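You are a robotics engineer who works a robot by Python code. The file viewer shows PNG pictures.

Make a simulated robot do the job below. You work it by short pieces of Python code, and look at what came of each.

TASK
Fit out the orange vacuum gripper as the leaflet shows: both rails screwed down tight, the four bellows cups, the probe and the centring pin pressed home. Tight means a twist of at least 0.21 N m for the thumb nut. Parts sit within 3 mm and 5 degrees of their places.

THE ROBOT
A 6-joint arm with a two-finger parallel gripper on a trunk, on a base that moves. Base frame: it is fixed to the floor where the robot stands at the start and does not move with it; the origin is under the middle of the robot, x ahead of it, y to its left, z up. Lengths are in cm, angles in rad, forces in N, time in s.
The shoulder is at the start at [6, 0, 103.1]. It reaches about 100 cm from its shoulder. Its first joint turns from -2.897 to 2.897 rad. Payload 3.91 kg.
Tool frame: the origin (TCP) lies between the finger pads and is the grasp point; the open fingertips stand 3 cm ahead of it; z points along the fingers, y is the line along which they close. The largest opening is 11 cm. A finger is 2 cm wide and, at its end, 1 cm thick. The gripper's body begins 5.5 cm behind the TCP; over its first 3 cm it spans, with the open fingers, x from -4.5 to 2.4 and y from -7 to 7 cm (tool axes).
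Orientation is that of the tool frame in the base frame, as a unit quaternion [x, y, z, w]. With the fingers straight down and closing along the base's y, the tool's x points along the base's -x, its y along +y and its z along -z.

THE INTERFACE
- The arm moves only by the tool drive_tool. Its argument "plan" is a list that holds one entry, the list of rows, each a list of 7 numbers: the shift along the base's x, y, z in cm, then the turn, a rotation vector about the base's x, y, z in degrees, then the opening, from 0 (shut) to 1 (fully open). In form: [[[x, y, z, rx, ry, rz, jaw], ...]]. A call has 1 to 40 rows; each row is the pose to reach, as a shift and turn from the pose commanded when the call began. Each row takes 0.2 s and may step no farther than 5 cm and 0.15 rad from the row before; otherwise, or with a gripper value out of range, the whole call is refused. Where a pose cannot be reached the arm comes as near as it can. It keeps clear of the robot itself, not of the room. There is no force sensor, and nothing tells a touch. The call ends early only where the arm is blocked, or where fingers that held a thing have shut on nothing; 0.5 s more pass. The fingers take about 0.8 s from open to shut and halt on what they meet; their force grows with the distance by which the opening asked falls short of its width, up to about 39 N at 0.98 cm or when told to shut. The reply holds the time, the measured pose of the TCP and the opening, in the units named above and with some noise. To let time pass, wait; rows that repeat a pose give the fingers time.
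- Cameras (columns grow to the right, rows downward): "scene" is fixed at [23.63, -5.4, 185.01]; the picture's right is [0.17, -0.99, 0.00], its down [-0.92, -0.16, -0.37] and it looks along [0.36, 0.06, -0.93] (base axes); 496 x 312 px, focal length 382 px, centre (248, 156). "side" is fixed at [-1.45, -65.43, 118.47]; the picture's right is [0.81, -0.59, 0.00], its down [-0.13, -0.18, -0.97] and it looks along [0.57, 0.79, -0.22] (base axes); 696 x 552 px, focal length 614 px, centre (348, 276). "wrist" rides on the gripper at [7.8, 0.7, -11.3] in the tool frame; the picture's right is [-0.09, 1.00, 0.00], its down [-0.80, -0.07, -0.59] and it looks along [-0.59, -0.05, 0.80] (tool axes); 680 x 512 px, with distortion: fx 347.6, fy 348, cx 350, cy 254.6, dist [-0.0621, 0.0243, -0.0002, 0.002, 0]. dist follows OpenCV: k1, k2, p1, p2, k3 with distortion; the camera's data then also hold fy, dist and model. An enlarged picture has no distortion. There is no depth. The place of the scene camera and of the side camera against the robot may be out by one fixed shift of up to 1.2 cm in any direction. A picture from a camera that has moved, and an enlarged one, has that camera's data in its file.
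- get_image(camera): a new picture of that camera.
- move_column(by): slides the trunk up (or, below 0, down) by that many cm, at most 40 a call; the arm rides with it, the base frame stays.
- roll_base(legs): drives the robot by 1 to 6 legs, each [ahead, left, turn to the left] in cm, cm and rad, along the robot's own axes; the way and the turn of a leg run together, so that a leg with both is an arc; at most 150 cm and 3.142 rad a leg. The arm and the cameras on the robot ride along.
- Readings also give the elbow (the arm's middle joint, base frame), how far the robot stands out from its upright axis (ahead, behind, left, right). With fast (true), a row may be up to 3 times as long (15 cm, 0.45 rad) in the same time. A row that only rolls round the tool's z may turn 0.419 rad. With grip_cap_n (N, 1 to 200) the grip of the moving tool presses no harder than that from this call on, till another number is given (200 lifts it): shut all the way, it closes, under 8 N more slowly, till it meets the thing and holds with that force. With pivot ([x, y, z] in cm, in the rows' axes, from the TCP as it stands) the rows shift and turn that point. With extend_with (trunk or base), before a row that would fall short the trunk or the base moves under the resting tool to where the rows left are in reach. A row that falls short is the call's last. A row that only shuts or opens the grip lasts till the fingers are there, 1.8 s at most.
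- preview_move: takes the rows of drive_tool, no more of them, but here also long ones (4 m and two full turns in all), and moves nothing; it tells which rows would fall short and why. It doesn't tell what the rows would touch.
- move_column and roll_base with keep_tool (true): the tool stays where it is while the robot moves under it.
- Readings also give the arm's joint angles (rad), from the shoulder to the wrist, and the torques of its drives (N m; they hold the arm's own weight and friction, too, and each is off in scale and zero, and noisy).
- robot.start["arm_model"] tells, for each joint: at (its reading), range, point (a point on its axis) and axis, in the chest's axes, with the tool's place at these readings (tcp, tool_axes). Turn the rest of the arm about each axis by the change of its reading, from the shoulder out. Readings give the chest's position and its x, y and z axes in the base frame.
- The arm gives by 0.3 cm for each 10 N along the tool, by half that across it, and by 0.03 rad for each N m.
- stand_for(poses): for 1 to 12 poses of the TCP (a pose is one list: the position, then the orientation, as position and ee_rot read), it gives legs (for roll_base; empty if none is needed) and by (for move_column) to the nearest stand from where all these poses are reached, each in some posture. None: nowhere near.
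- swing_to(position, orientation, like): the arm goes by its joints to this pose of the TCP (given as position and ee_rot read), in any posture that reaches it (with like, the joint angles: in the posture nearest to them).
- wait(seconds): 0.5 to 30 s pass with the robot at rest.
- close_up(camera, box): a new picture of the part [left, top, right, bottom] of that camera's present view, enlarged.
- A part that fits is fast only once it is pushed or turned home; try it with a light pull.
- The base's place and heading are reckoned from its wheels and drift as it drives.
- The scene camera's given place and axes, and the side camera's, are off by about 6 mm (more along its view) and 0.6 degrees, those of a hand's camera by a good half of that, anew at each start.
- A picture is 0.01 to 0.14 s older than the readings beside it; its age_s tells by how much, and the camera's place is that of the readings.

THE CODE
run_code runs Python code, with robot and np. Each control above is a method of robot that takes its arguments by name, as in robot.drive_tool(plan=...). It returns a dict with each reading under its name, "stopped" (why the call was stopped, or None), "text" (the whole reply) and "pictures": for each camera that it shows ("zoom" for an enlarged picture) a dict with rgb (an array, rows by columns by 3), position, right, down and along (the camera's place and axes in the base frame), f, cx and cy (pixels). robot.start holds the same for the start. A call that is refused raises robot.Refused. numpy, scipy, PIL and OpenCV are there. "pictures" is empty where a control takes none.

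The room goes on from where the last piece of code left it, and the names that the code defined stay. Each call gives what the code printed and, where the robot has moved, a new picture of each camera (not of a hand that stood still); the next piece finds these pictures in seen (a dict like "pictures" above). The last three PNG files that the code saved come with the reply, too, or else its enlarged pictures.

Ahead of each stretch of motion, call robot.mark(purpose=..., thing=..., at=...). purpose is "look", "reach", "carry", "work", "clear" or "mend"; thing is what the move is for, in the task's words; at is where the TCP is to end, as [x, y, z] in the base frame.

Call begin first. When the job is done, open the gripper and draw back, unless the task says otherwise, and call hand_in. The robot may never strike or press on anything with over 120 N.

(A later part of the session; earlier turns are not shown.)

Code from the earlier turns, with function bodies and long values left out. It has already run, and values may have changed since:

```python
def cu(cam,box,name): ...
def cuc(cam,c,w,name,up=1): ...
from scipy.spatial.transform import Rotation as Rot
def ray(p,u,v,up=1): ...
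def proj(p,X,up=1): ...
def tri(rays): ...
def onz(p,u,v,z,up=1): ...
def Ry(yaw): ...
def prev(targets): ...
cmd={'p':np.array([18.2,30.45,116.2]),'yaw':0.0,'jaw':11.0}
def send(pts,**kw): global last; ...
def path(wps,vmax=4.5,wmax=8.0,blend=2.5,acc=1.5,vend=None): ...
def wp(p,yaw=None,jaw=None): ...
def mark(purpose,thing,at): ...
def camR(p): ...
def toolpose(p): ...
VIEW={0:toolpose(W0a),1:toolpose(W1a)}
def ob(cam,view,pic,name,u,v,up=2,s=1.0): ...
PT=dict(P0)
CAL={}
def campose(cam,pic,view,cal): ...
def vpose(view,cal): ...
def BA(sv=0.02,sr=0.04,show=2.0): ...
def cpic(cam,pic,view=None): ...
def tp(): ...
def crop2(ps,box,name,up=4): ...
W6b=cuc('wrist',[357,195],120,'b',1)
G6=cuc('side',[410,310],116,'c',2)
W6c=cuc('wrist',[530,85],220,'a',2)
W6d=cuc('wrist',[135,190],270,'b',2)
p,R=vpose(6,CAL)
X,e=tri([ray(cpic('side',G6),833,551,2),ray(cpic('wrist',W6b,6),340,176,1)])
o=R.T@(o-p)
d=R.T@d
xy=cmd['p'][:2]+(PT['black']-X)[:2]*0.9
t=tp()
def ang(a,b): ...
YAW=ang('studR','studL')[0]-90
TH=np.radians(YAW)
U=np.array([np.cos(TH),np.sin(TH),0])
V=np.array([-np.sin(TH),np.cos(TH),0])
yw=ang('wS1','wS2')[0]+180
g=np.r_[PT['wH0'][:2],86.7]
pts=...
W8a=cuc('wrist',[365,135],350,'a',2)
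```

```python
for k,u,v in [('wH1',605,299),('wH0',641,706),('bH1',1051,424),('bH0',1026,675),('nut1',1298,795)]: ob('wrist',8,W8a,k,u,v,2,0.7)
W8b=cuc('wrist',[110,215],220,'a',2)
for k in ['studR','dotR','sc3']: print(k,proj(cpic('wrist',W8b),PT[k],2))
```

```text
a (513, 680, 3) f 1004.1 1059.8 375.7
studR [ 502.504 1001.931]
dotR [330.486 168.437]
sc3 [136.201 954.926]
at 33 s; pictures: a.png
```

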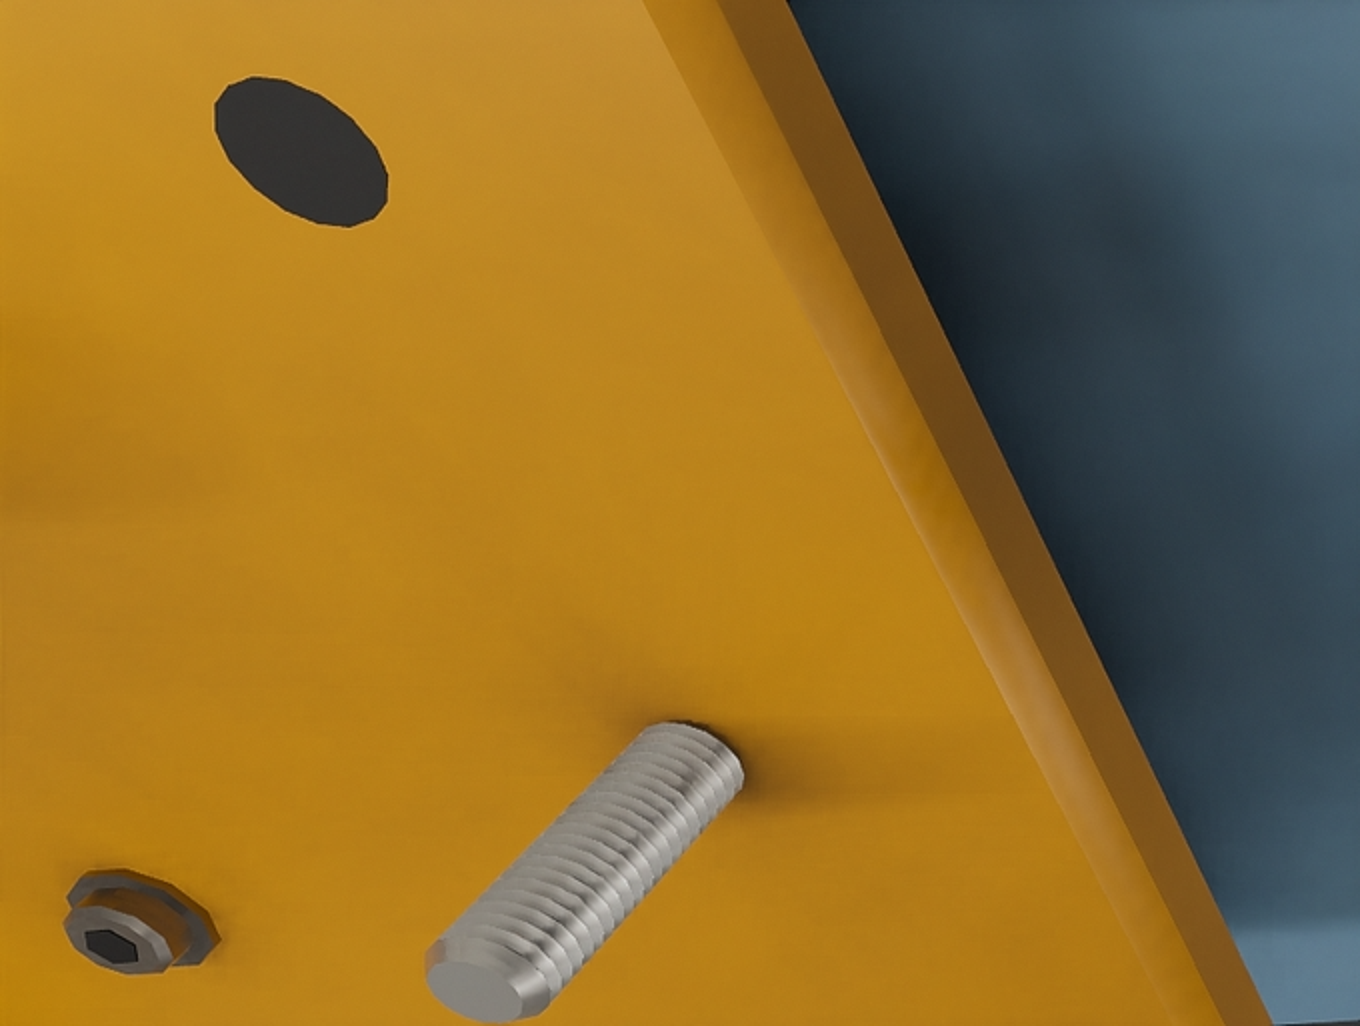

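```python
for k,u,v in [('dotR',302,153),('studR',477,991),('sc3',111,944)]: ob('wrist',8,W8b,k,u,v,2,1.0)
sp=BA(sv=0.08,sr=0.15)
p,R=vpose(8,CAL);print('tool',p,p-cmd['p'],(Rot.from_matrix(R)*Ry(yw).inv()).as_rotvec(degrees=True))
for k in ['wH0','wH1']: print(k,PT[k],R.T@(PT[k]-p))
```

```text
scene [ 0.04   0.079 -0.266  0.346  0.275 -0.111] +- [0.354 0.377 0.212 0.212 0.203 0.09 ]
side [-0.243 -0.271 -0.79   0.323 -0.389  0.054] +- [0.155 0.111 0.107 0.05  0.093 0.054]
wrist [-0.033 -0.436 -0.099 -0.224  0.258 -0.142] +- [0.032 0.029 0.059 0.1   0.095 0.078]
fing [0.074 0.088 0.   ] +- [0.01  0.011 0.049]
('v', 0) [-0.002 -0.    -0.023 -0.02   0.004 -0.025] +- 
('v', 1) [ 0.04   0.057  0.029  0.048 -0.008  0.013] +- 
('v', 2) [-0.077  0.02  -0.063 -0.011  0.068  0.087] +- 
('v', 3) [ 0.083  0.087 -0.008 -0.044 -0.115  0.064] +- 
('v', 5) [ 0.002 -0.015 -0.021  0.001  0.034 -0.032] +- 
('v', 6) [ 0.054 -0.096  0.091 -0.051 -0.014 -0.01 ] +- 
('v', 8) [-0.115 -0.053  0.012 -0.028  0.036  0.052] +- 
rms 0.3183090939937002
tool [53.377 -9.707 89.708] [-0.113 -0.053  0.008] [ 0.069  0.197 -0.216]
wH0 [53.513 -9.643 84.678] [ 0.111 -0.121  5.029]
wH1 [ 57.986 -11.861  84.679] [ 5.104 -0.142  5.011]
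at 33 s; pictures: none, as the robot has not moved
```

```python
g=np.r_[cmd['p'][:2]+(PT['wH0']-p)[:2]*0.8,86.7]
mark('reach','grey rail',g)
r=send([wp(g+[0,0,2.2]),wp(g+[0,0,1.0],jaw=3.7),wp(g+[0,0,0.25],jaw=3.4),wp(g,jaw=3.4),wp(g,jaw=0)]);tp()
W9=cuc('wrist',[357,150],260,'a',1)
```

```text
t 34.9 n 5 cmd [ 53.599  -9.603  86.7   153.597   0.   ] err [-0.069 -0.037 -0.01 ] [ 0.223 -0.052 -0.196] open 2.52 stopped None
   q [0.066, 0.789, 0.0, 1.599, 0.005, 0.752, -2.747] tau [-0.29, -21.08, 0.39, -5.56, -0.53, 0.05, -0.01]
   tool [53.535 -9.833 86.676] d [-0.064 -0.23  -0.024] [ 0.082 -0.174 -0.219]
a (513, 680, 3) f 886.8 322.9 529.9
at 35 s; pictures: scene, wrist, side, a.png
```

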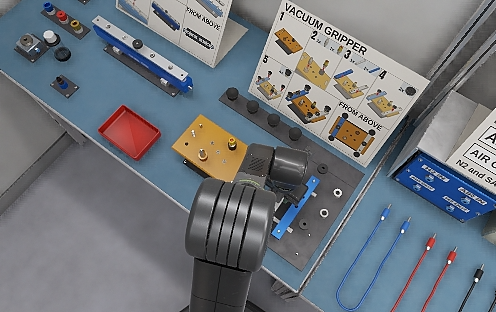

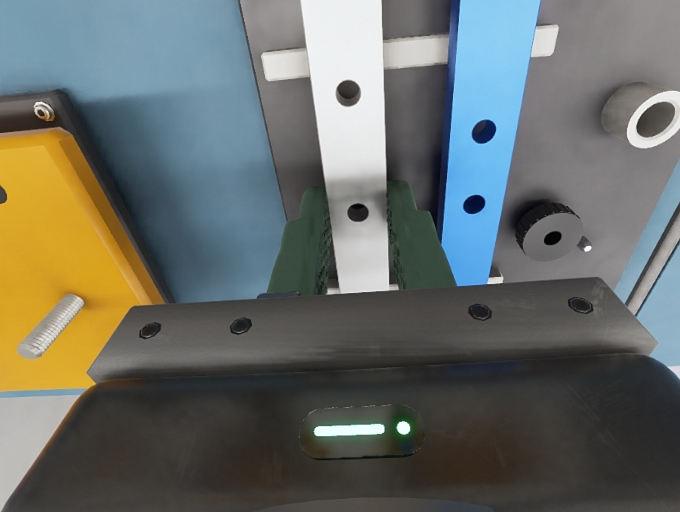

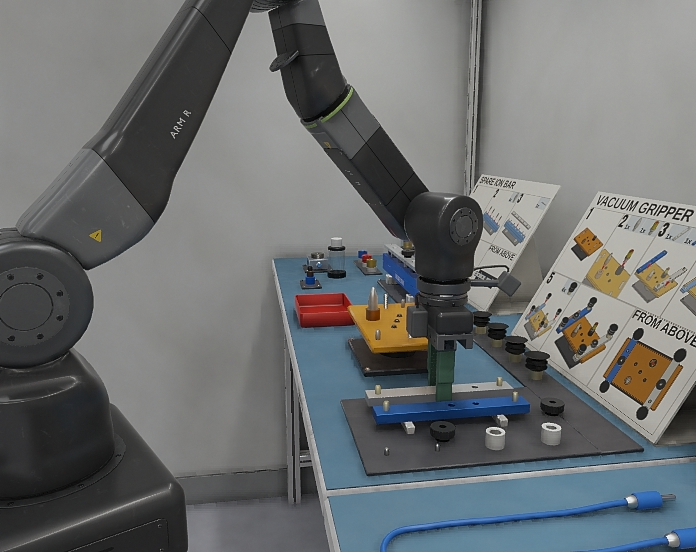

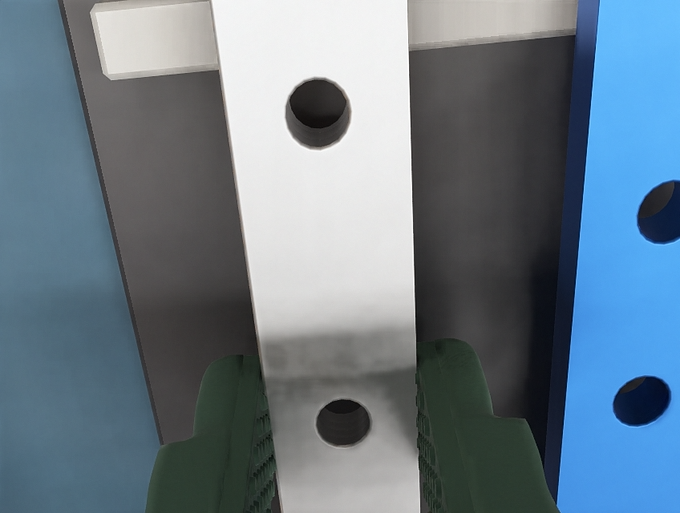

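```python
h=np.r_[PT['studR'][:2],94.7]
mark('carry','grey rail',np.r_[h[:2],91.4])
pts=path([wp(np.r_[g[:2],91.5]),wp(np.r_[g[:2],98.3],yw-25),wp(np.r_[h[:2],98.3],YAW+18),wp(h,YAW)],blend=4,acc=1.3,wmax=8.4)
print(pts)
r=send(pts)
W10a=cuc('wrist',[440,150],350,'a',2)
G10=cuc('side',[410,320],140,'b',2)
VIEW[10]=toolpose(W10a);print(VIEW[10][0]-cmd['p'])
```

```text
[[ 53.599  -9.603  87.462 153.597   0.   ]
 [ 53.599  -9.603  89.494 153.541   0.   ]
 [ 53.599  -9.603  92.58  149.155   0.   ]
 [ 53.599  -9.603  94.94  140.949   0.   ]
 [ 53.611  -9.573  97.071 132.743   0.   ]
 [ 53.738  -9.245  98.193 124.537   0.   ]
 [ 53.981  -8.618  98.3   116.331   0.   ]
 [ 54.236  -7.96   98.3   108.125   0.   ]
 [ 54.491  -7.301  98.3    99.919   0.   ]
 [ 54.746  -6.642  98.3    91.713   0.   ]
 [ 55.002  -5.983  98.3    83.507   0.   ]
 [ 55.257  -5.324  98.3    75.301   0.   ]
 [ 55.512  -4.666  98.3    67.095   0.   ]
 [ 55.767  -4.007  98.3    58.889   0.   ]
 [ 56.023  -3.348  98.3    50.683   0.   ]
 [ 56.278  -2.689  98.3    42.477   0.   ]
 [ 56.533  -2.031  98.3    34.272   0.   ]
 [ 56.788  -1.372  98.3    26.066   0.   ]
 [ 57.044  -0.713  98.3    17.86    0.   ]
 [ 57.299  -0.054  98.3     9.654   0.   ]
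 [ 57.554   0.605  98.3     1.448   0.   ]
 [ 57.773   1.17   98.066  -6.758   0.   ]
 [ 57.858   1.388  96.97  -14.964   0.   ]
 [ 57.859   1.391  95.743 -21.128   0.   ]
 [ 57.859   1.391  94.984 -24.921   0.   ]
 [ 57.859   1.391  94.7   -26.343   0.   ]]
t 40.4 n 26 cmd [ 57.859   1.391  94.7   -26.343   0.   ] err [-0.039 -0.011 -0.09 ] [0.052 0.223 0.216] open 2.52 stopped None
   q [-0.152, 0.703, 0.0, 1.445, 0.003, 0.995, 0.606] tau [-0.96, -22.54, 0.35, -7.71, -0.81, -0.08, -0.03]
a (513, 680, 3) f 653.4 165.0 460.3
b (552, 696, 3) f 3052.9 39.8 57.3
[-0.096  0.     0.029]
at 40 s; pictures: scene, wrist, side, a.png, b.png
```

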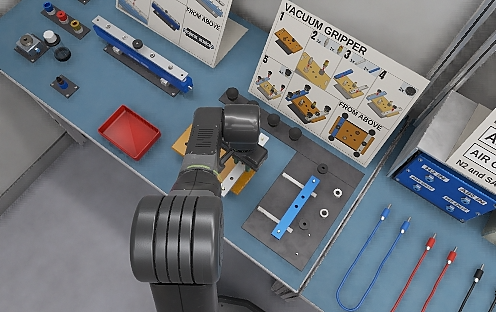

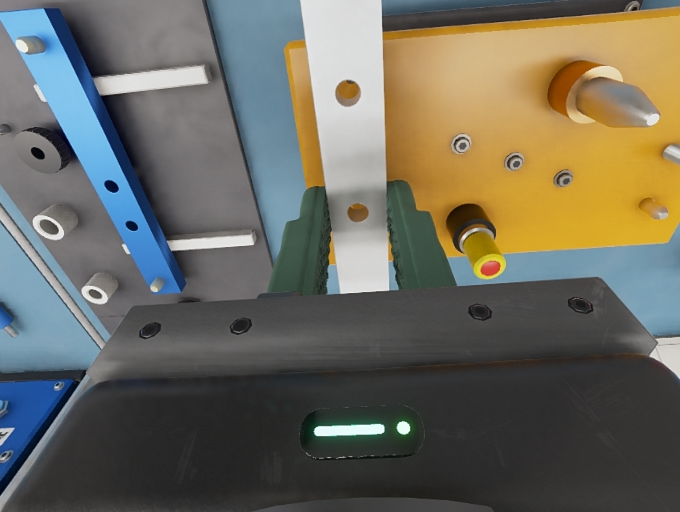

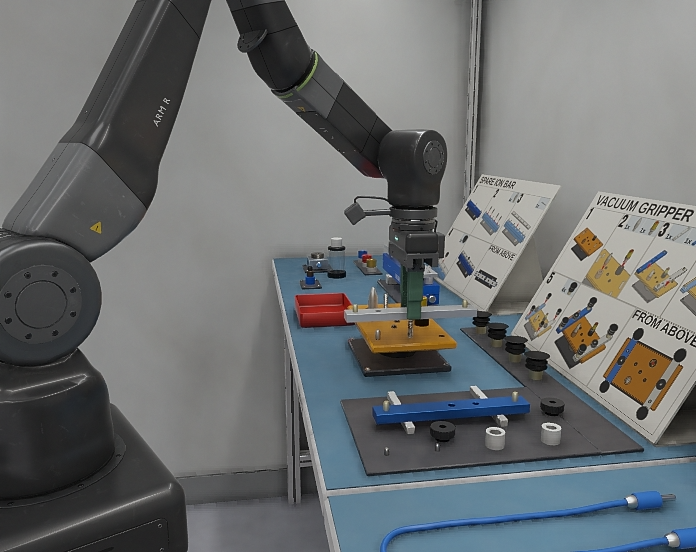

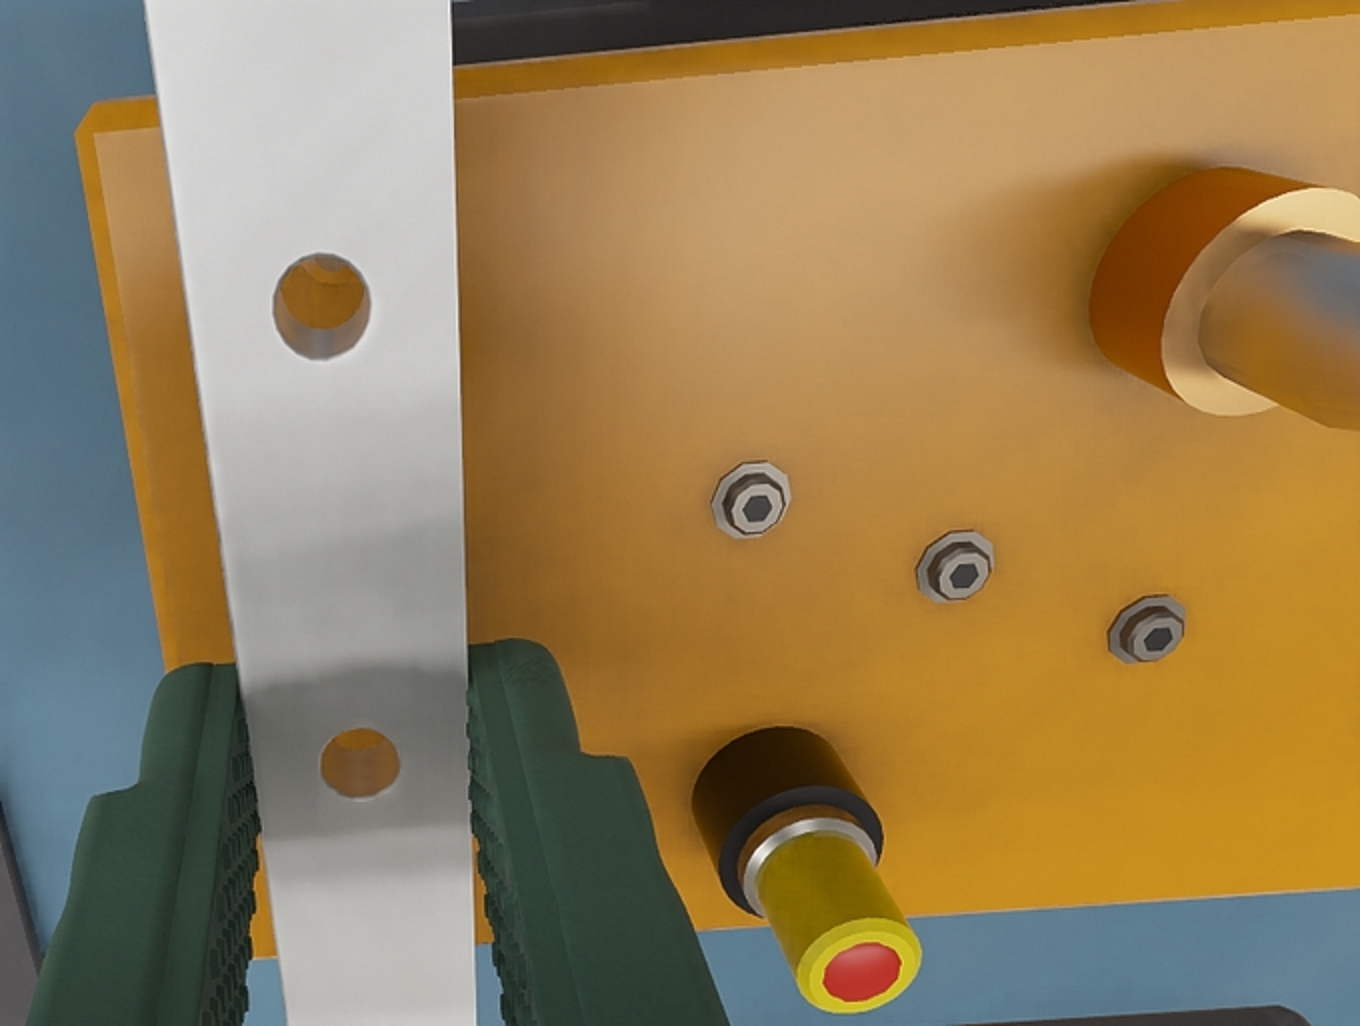

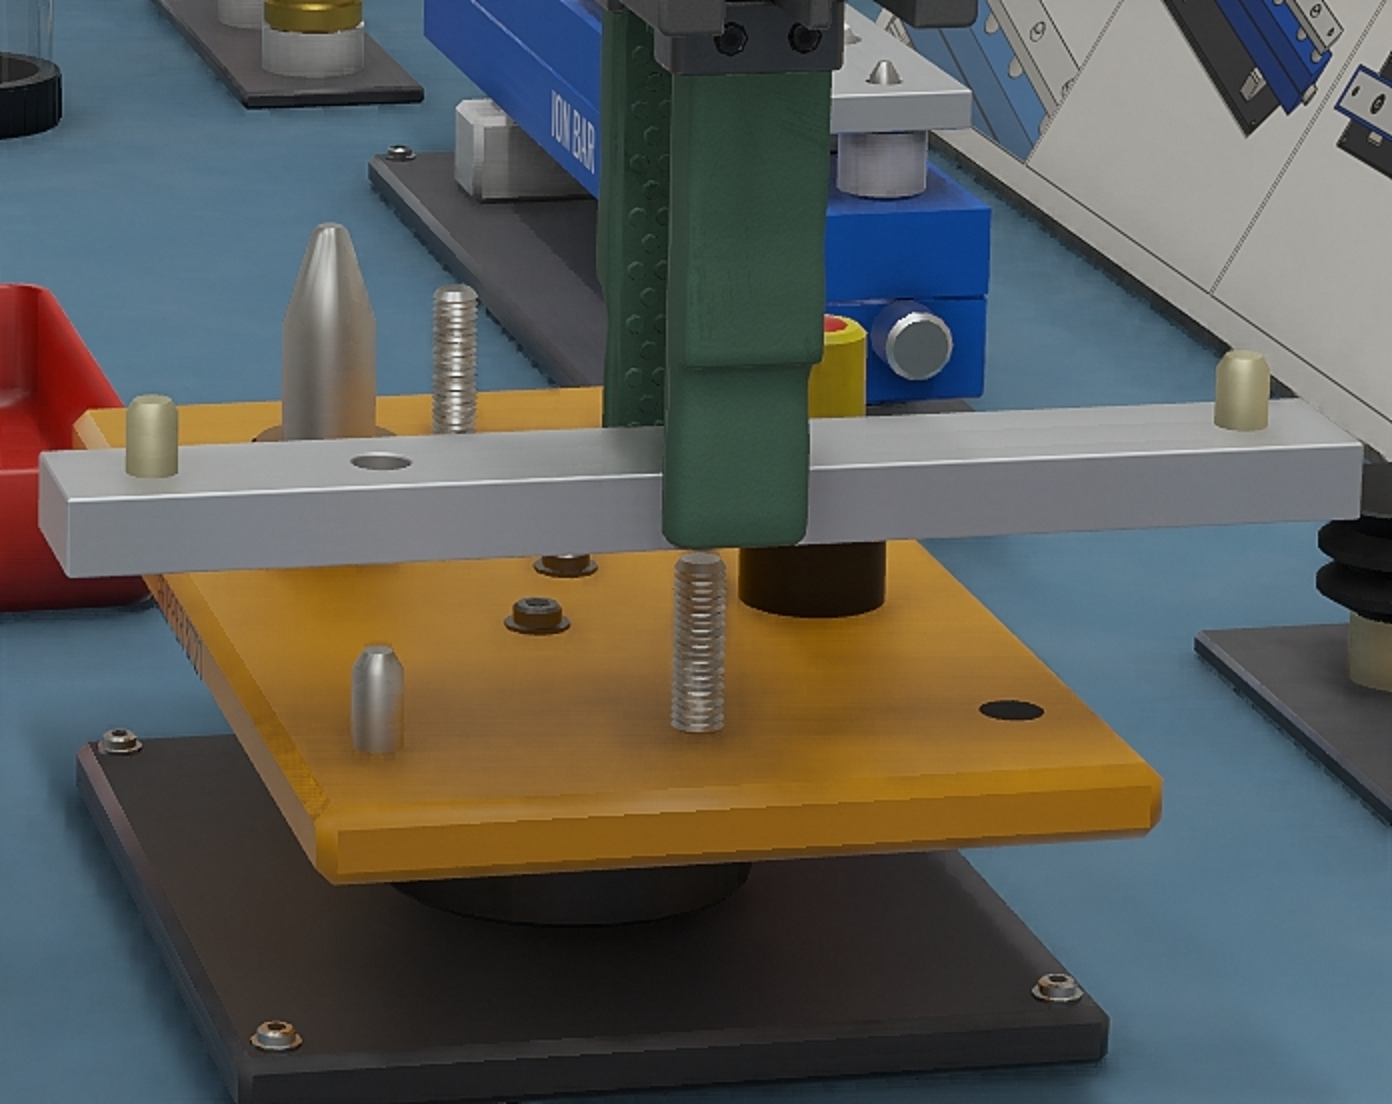

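```python
for k,u,v in [('sc3',757,508),('sc2',964,575),('sc1',1157,639)]: ob('wrist',10,W10a,k,u,v,2,0.7)
W10b=cuc('wrist',[165,170],330,'a',2)
for k in ['bS1','bH0','bH1','bS2','nut1']: print(k,proj(cpic('wrist',W10b),PT[k],2))
```

```text
a (513, 680, 3) f 681.6 719.1 429.3
bS1 [91.831 17.088]
bH0 [474.342 591.557]
bH1 [560.93  750.894]
bS2 [ 654.166 1003.575]
nut1 [161.395 453.971]
at 40 s; pictures: a.png
```

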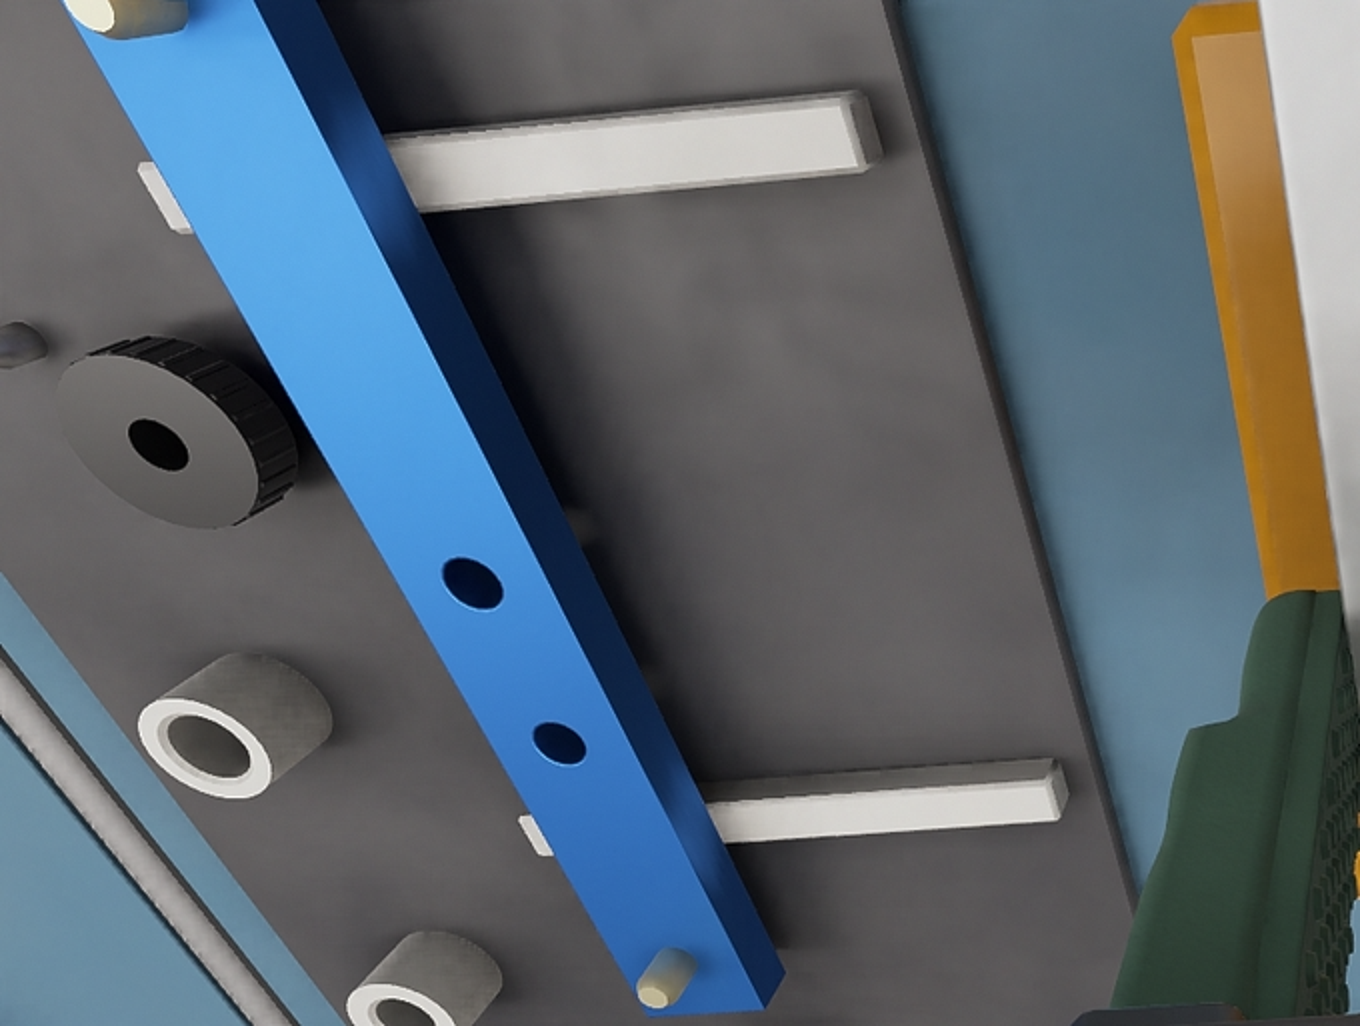

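```python
for k,u,v in [('bH0',473,583),('bH1',560,743),('bS2',653,996),('nut1',159,445)]: ob('wrist',10,W10b,k,u,v,2,0.7)
sp=BA(sv=0.08,sr=0.15)
p,R=vpose(10,CAL);print('tool',p,p-cmd['p'],(Rot.from_matrix(R)*Ry(YAW).inv()).as_rotvec(degrees=True))
cw=cpic('wrist',W10a,10)
H1,e=tri([ray(cpic('side',G10),381,461,2),ray(cw,322,307,2)]);print('H1',H1,e,R.T@(H1-p))
H0=onz(cw,360,764,H1[2],2);print('H0',H0,R.T@(H0-p),np.linalg.norm(H1-H0))
def uv(d): return np.array([d@U,d@V,d[2]])
print('to stud',uv(PT['studR']-H0),'to dowel',uv(PT['dowR']-H1))
for u,v in [(152,398),(1244,355)]:
    o,d=ray(cpic('side',G10),u,v,2);X=o+d*((H0-o)@V)/(d@V);print(uv(X-H0))
```

```text
scene [ 0.053  0.087 -0.245  0.33   0.271 -0.112] +- [0.353 0.376 0.209 0.211 0.203 0.089]
side [-0.246 -0.268 -0.797  0.325 -0.396  0.057] +- [0.153 0.111 0.106 0.049 0.091 0.054]
wrist [-0.026 -0.437 -0.095 -0.253  0.263 -0.156] +- [0.03  0.027 0.059 0.093 0.089 0.076]
fing [ 0.074  0.088 -0.   ] +- [0.01  0.011 0.049]
('v', 0) [-0.012  0.002 -0.023 -0.019  0.006 -0.023] +- 
('v', 1) [ 0.029  0.066  0.025  0.062 -0.002  0.008] +- 
('v', 2) [-0.086  0.029 -0.067 -0.004  0.071  0.083] +- 
('v', 3) [ 0.075  0.101 -0.012 -0.032 -0.092  0.045] +- 
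('v', 5) [-0.008 -0.008 -0.023  0.007  0.04  -0.036] +- 
('v', 6) [ 0.045 -0.082  0.089 -0.041  0.006 -0.028] +- 
('v', 8) [-0.124 -0.045  0.012 -0.034  0.039  0.044] +- 
('v', 10) [ 0.059 -0.053  0.015 -0.073 -0.057  0.086] +- 
rms 0.31703272832210233
tool [57.821  1.338 94.744] [-0.038 -0.053  0.044] [0.199 0.299 0.134]
H1 [53.32   3.533 92.677] [np.float64(0.0033214141944463813), np.float64(0.003321414194455667)] [ 4.996 -0.02   2.098]
H0 [57.812  1.343 92.677] [-0.002 -0.001  2.067] 4.998096131891524
to stud [ 0.006  0.071 -1.802] to dowel [ 0.006  0.117 -2.989]
[-8.478  0.     1.132]
[8.506 0.    1.031]
at 40 s; pictures: none, as the robot has not moved
```

```python
xy=cmd['p'][:2]+(PT['studR']-H0)[:2]
y2=YAW-0.35
r=send([wp(np.r_[xy,z],y2) for z in (94.45,94.15,93.8,93.35,92.95,92.6,92.15,91.7,91.4,91.2)]);t=tp()
G11=cuc('side',[410,320],140,'b',2)
```

```text
t 42.8 n 10 cmd [ 57.896   1.451  91.2   -26.693   0.   ] err [0.054 0.049 0.24 ] [-0.111  0.026 -0.018] open 2.52 stopped None
   q [-0.155, 0.756, 0.0, 1.47, -0.002, 0.916, 0.621] tau [-0.46, -19.81, 0.34, -6.48, -0.28, 0.25, -0.14]
   tool [57.824  1.468 91.411] d [-0.072  0.016  0.211] [-0.031  0.01   0.027]
b (552, 696, 3) f 3052.9 39.8 57.3
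at 43 s; pictures: scene, wrist, side, b.png
```

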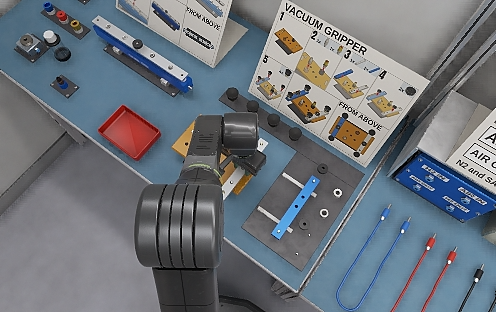

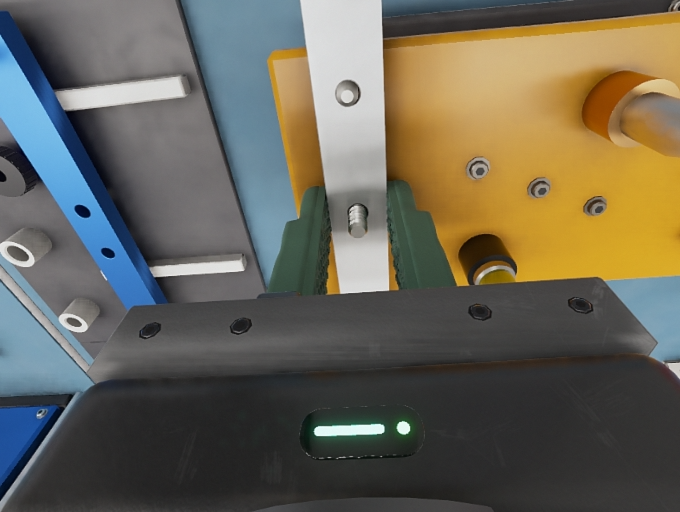

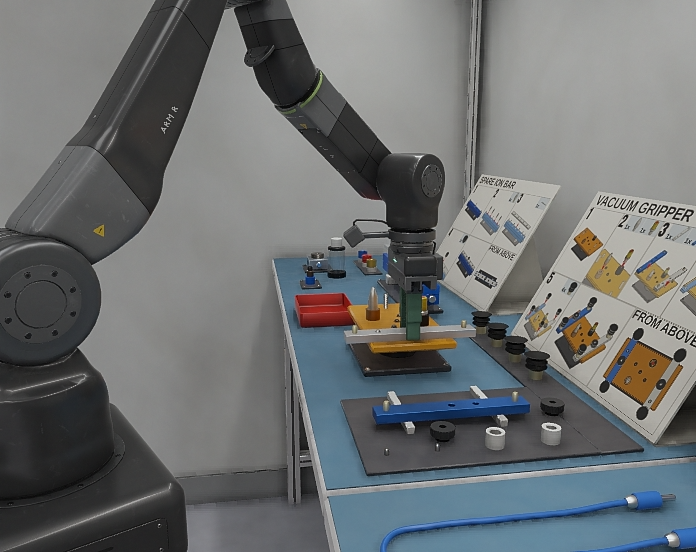

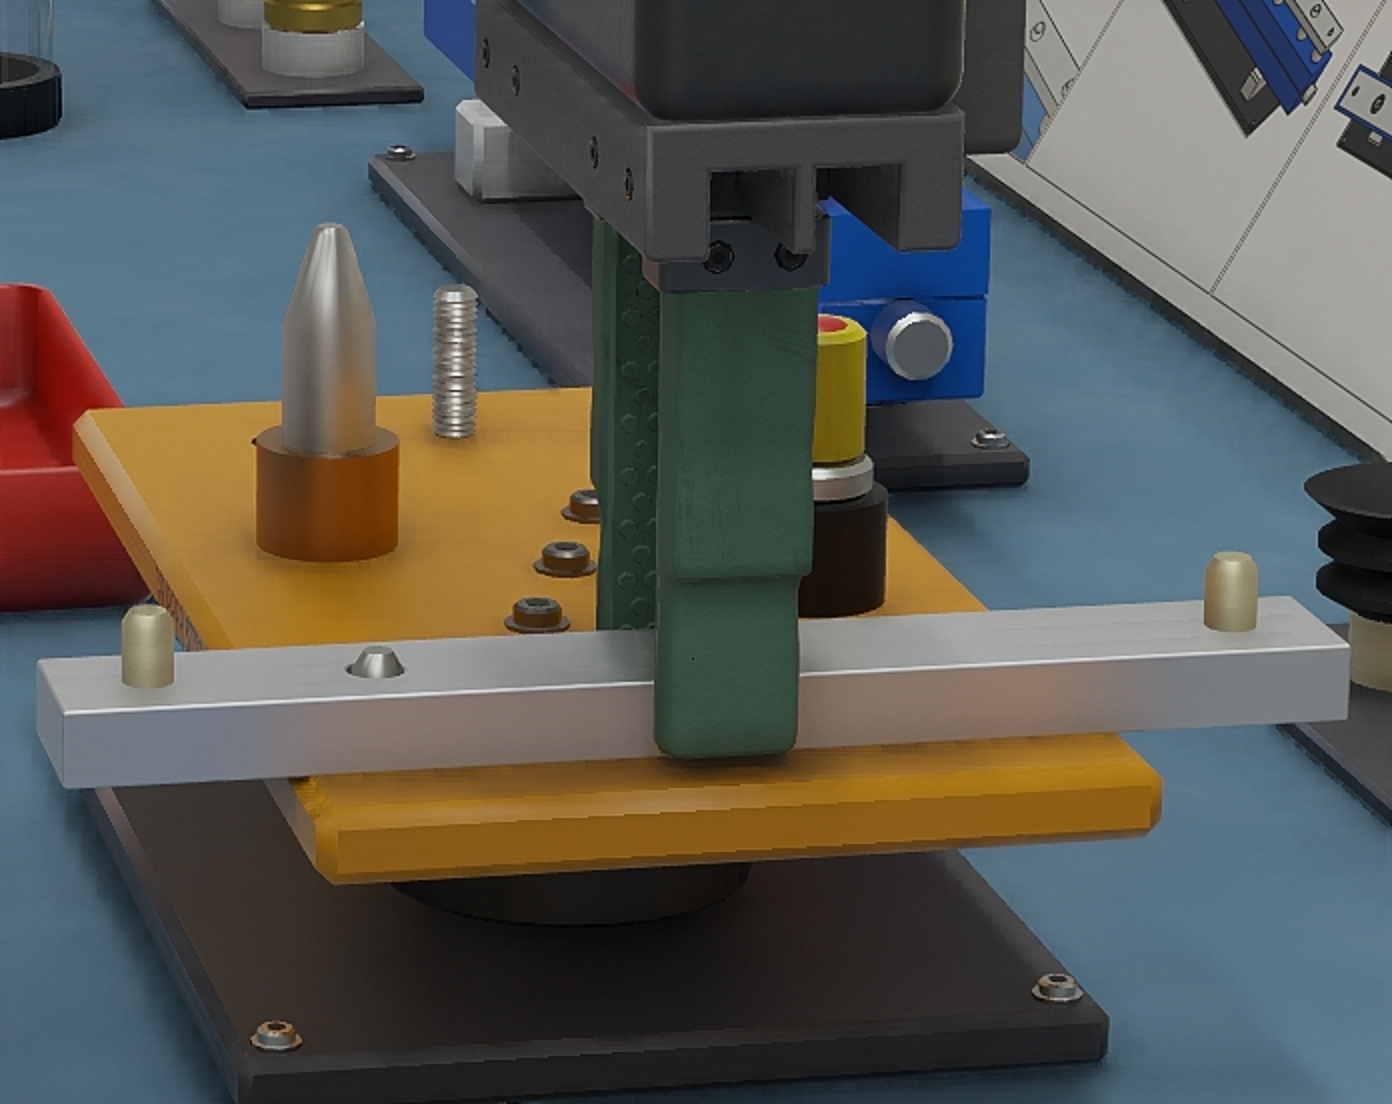

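```python
mark('clear','grey rail',np.r_[xy,96])
r=send([wp(np.r_[xy,91.4],jaw=3.9)])
g=np.r_[PT['bH0'][:2],86.7]
mark('reach','blue rail',g)
pts=path([wp(np.r_[xy,96.5]),wp(np.r_[g[:2],94.5],YAW),wp(g+[0,0,2],YAW),wp(g,YAW,3.5)],blend=3,acc=1.2)
r=send(np.vstack([pts,wp(g,YAW,0)]));tp()
W12=cuc('wrist',[357,180],260,'a',1)
G12=cuc('side',[440,395],200,'b',1)
```

```text
t 43.6 n 1 cmd [ 57.896   1.451  91.4   -26.693   3.9  ] err [0.044 0.049 0.05 ] [-0.111  0.026 -0.018] open 3.92 stopped None
   q [-0.157, 0.756, 0.0, 1.47, -0.003, 0.916, 0.623] tau [-0.3, -22.57, 0.33, -6.83, -0.68, 0.05, -0.01]
t 46.5 n 11 cmd [ 51.194 -14.264  86.7   -26.343   0.   ] err [ 0.126 -0.076 -0.03 ] [-0.197  0.164 -0.368] open 2.53 stopped None
   q [0.166, 0.775, 0.0, 1.634, -0.007, 0.733, 0.302] tau [-0.84, -21.62, 0.5, -5.12, -0.53, -0.02, 0.02]
   tool [ 51.255 -14.483  86.59 ] d [ 0.061 -0.219 -0.11 ] [-0.145  0.264 -0.307]
a (513, 680, 3) f 890.3 322.7 451.9
b (552, 696, 3) f 2137.0 27.8 -138.1
at 47 s; pictures: scene, wrist, side, a.png, b.png
```

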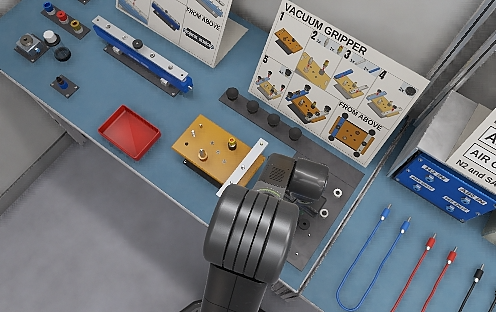

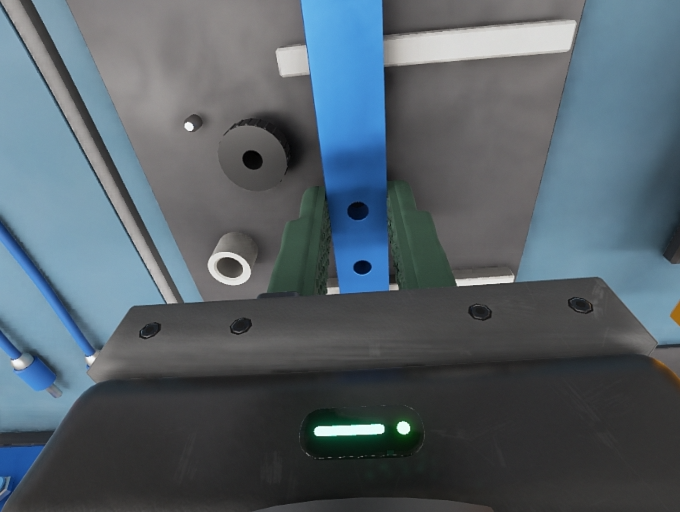

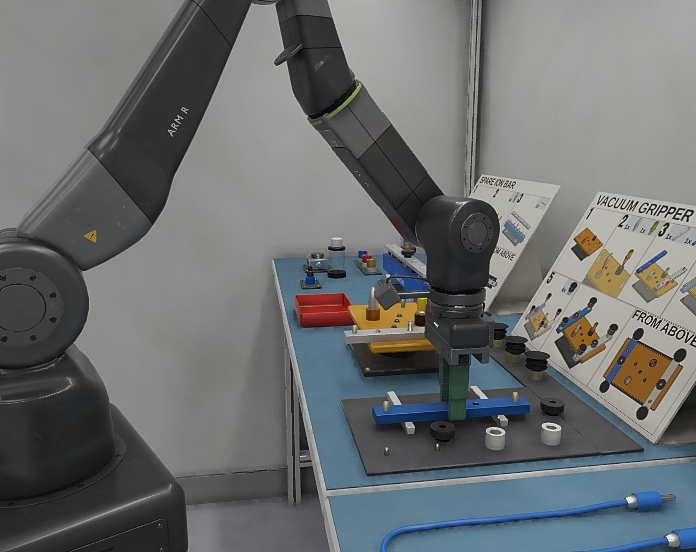

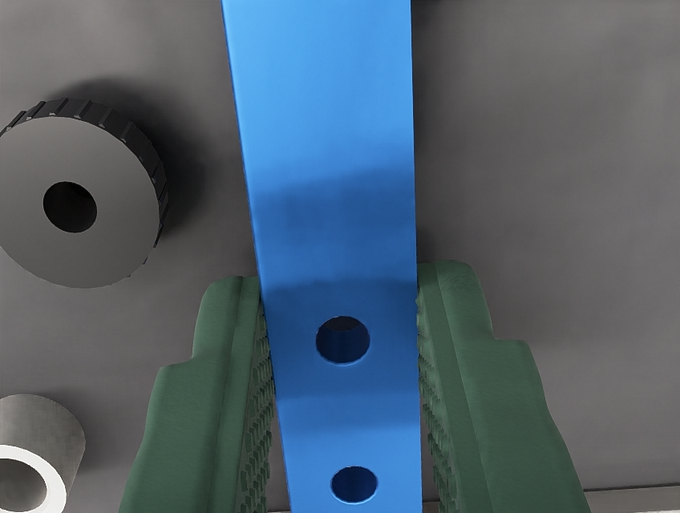

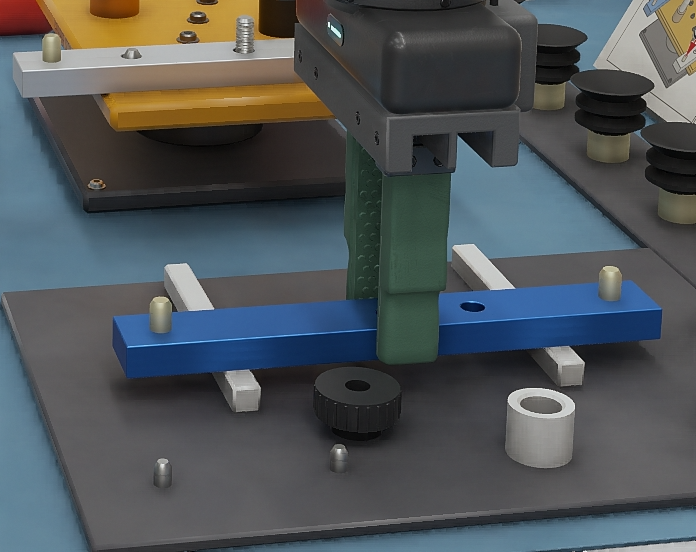

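```python
h=np.r_[(PT['studL']+0.08*U)[:2],94.7]
mark('carry','blue rail',np.r_[h[:2],91.4])
pts=path([wp(np.r_[g[:2],90]),wp(np.r_[g[:2],99]),wp(np.r_[h[:2],99]),wp(h,YAW)],blend=4,acc=1.1)
r=send(pts)
W13a=cuc('wrist',[245,160],360,'a',2)
G13=cuc('side',[390,300],125,'b',2)
VIEW[13]=toolpose(W13a);print(VIEW[13][0]-cmd['p'])
for k in ['sc1','sc2','sc3','pinT','studR','dowR']: print(k,proj(cpic('wrist',W13a),PT[k],2))
```

```text
t 50.6 n 15 cmd [ 65.463  16.596  94.7   -26.343   0.   ] err [ 0.067 -0.056  0.05 ] [-0.171  0.275 -0.368] open 2.53 stopped None
   q [-0.377, 0.887, 0.0, 1.087, -0.002, 1.171, 0.841] tau [-0.45, -27.69, 0.56, -8.81, -0.92, 0.03, 0.01]
a (513, 680, 3) f 630.1 541.2 435.6
b (552, 696, 3) f 3417.1 114.3 142.5
[-0.091 -0.191  0.172]
sc1 [777.111 672.803]
sc2 [566.927 617.154]
sc3 [342.503 558.832]
pinT [493.15  495.758]
studR [-73.474 734.854]
dowR [-253.136  342.414]
at 51 s; pictures: scene, wrist, side, a.png, b.png
```

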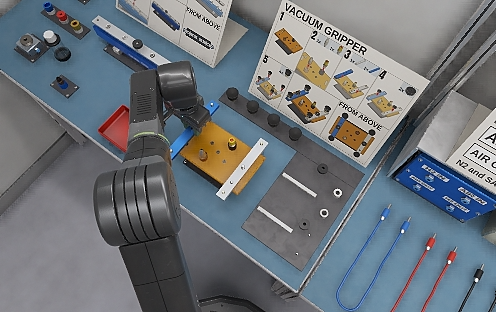

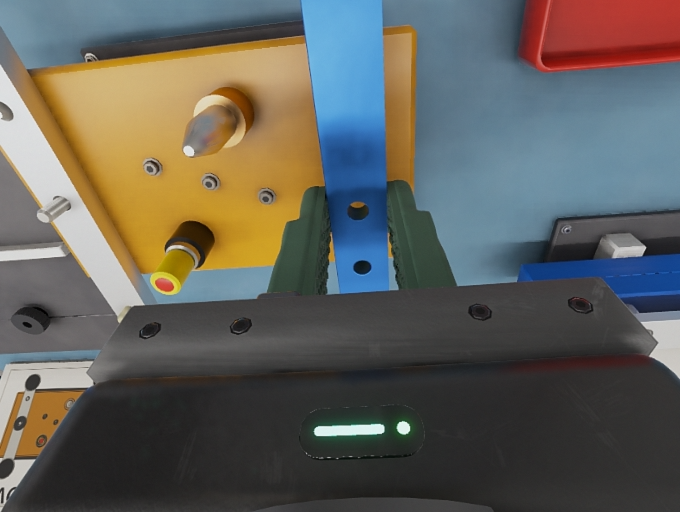

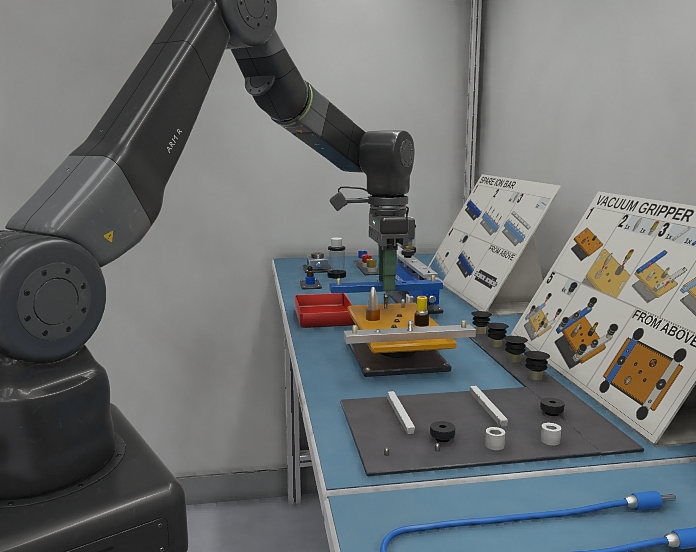

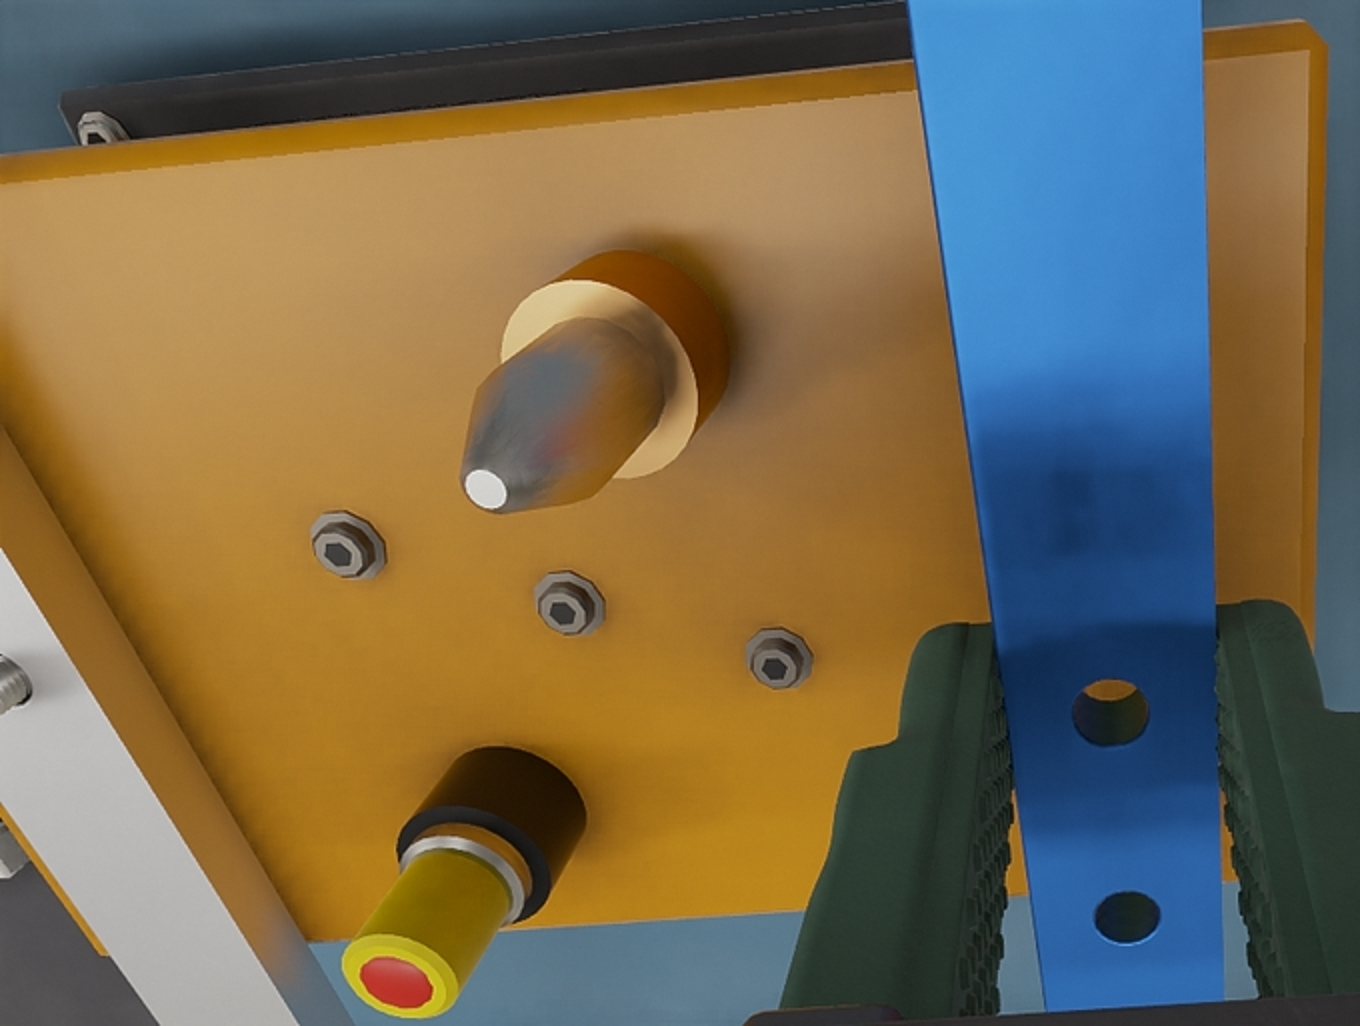

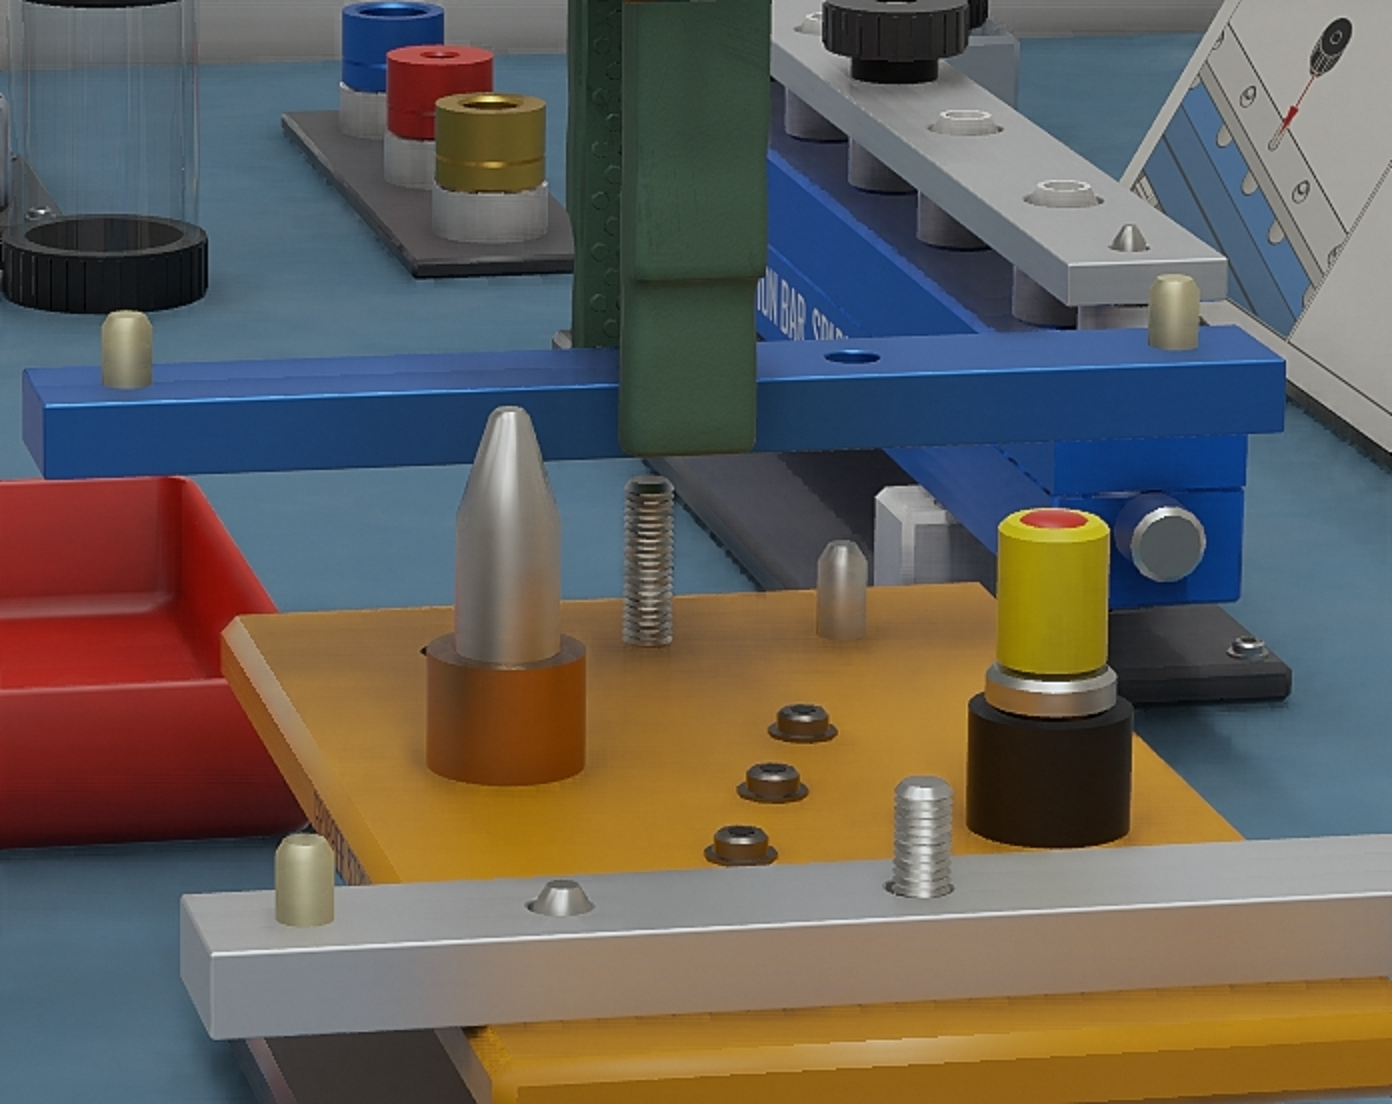

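```python
PT['probeT']=PT['black']+[0,0,2.8]
for k,u,v in [('sc3',338,552),('sc2',562,613),('sc1',775,669),('pinT',486,489),('probeT',395,982)]: ob('wrist',13,W13a,k,u,v,2,0.7)
ob('wrist',10,W10a,'probeT',862,972,2,0.8);ob('side',None,G13,'probeT',1055,520,2,0.8)
sp=BA(sv=0.08,sr=0.15)
p,R=vpose(13,CAL);print('tool',p,p-cmd['p'],(Rot.from_matrix(R)*Ry(YAW).inv()).as_rotvec(degrees=True))
cw=cpic('wrist',W13a,13)
H1,e=tri([ray(cpic('side',G13),853,356,2),ray(cw,1127,917,2)]);print('H1',H1,e,R.T@(H1-p))
H0=onz(cw,1110.5,713.5,H1[2],2);print('H0',H0,R.T@(H0-p),np.linalg.norm(H1-H0))
print('to stud',uv(PT['studL']-H0),'to dowel',uv(PT['dowL']-H1))
for u,v in [(127,314),(1175,279)]:
    o,d=ray(cpic('side',G13),u,v,2);X=o+d*((H0-o)@V)/(d@V);print(uv(X-H0))
print(PT['probeT']-PT['black'],PT['pinT']-PT['bronze'],PT['probe'],PT['pin'])
```

```text
scene [ 0.046  0.068 -0.272  0.335  0.26  -0.127] +- [0.353 0.373 0.201 0.211 0.201 0.084]
side [-0.221 -0.273 -0.805  0.328 -0.414  0.056] +- [0.146 0.11  0.105 0.049 0.086 0.054]
wrist [-0.028 -0.44  -0.092 -0.253  0.28  -0.178] +- [0.03  0.026 0.058 0.09  0.085 0.073]
fing [ 0.073  0.087 -0.   ] +- [0.01  0.011 0.049]
('v', 0) [-0.017  0.003 -0.024 -0.019  0.006 -0.021] +- 
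('v', 1) [ 0.026  0.071  0.025  0.063 -0.001  0.003] +- 
('v', 2) [-0.089  0.035 -0.065 -0.002  0.071  0.078] +- 
('v', 3) [ 0.057  0.096 -0.009 -0.026 -0.093  0.038] +- 
('v', 5) [-0.01  -0.005 -0.022  0.009  0.04  -0.042] +- 
('v', 6) [ 0.029 -0.086  0.092 -0.031  0.001 -0.037] +- 
('v', 8) [-0.131 -0.045  0.014 -0.037  0.039  0.039] +- 
('v', 10) [ 0.045 -0.061  0.017 -0.053 -0.058  0.082] +- 
('v', 13) [ 0.06  -0.001 -0.011 -0.057  0.009  0.088] +- 
rms 0.32242178805328486
tool [65.433 16.403 94.861] [-0.031 -0.193  0.161] [-0.131  0.379 -0.108]
H1 [68.205 15.013 92.81 ] [np.float64(0.020479753710976795), np.float64(0.020479753710980472)] [-3.111  0.001  2.036]
H0 [65.328 16.439 92.81 ] [ 0.1   -0.005  2.052] 3.2104982592414597
to stud [-0.044  0.189 -1.931] to dowel [-0.058  0.185 -3.118]
[-8.487 -0.     1.156]
[8.524 0.    1.071]
[-0.031  0.005  2.811] [ 0.003 -0.03   3.717] [ 50.781 -21.864  87.096] [ 57.046 -24.957  87.971]
at 51 s; pictures: none, as the robot has not moved
```

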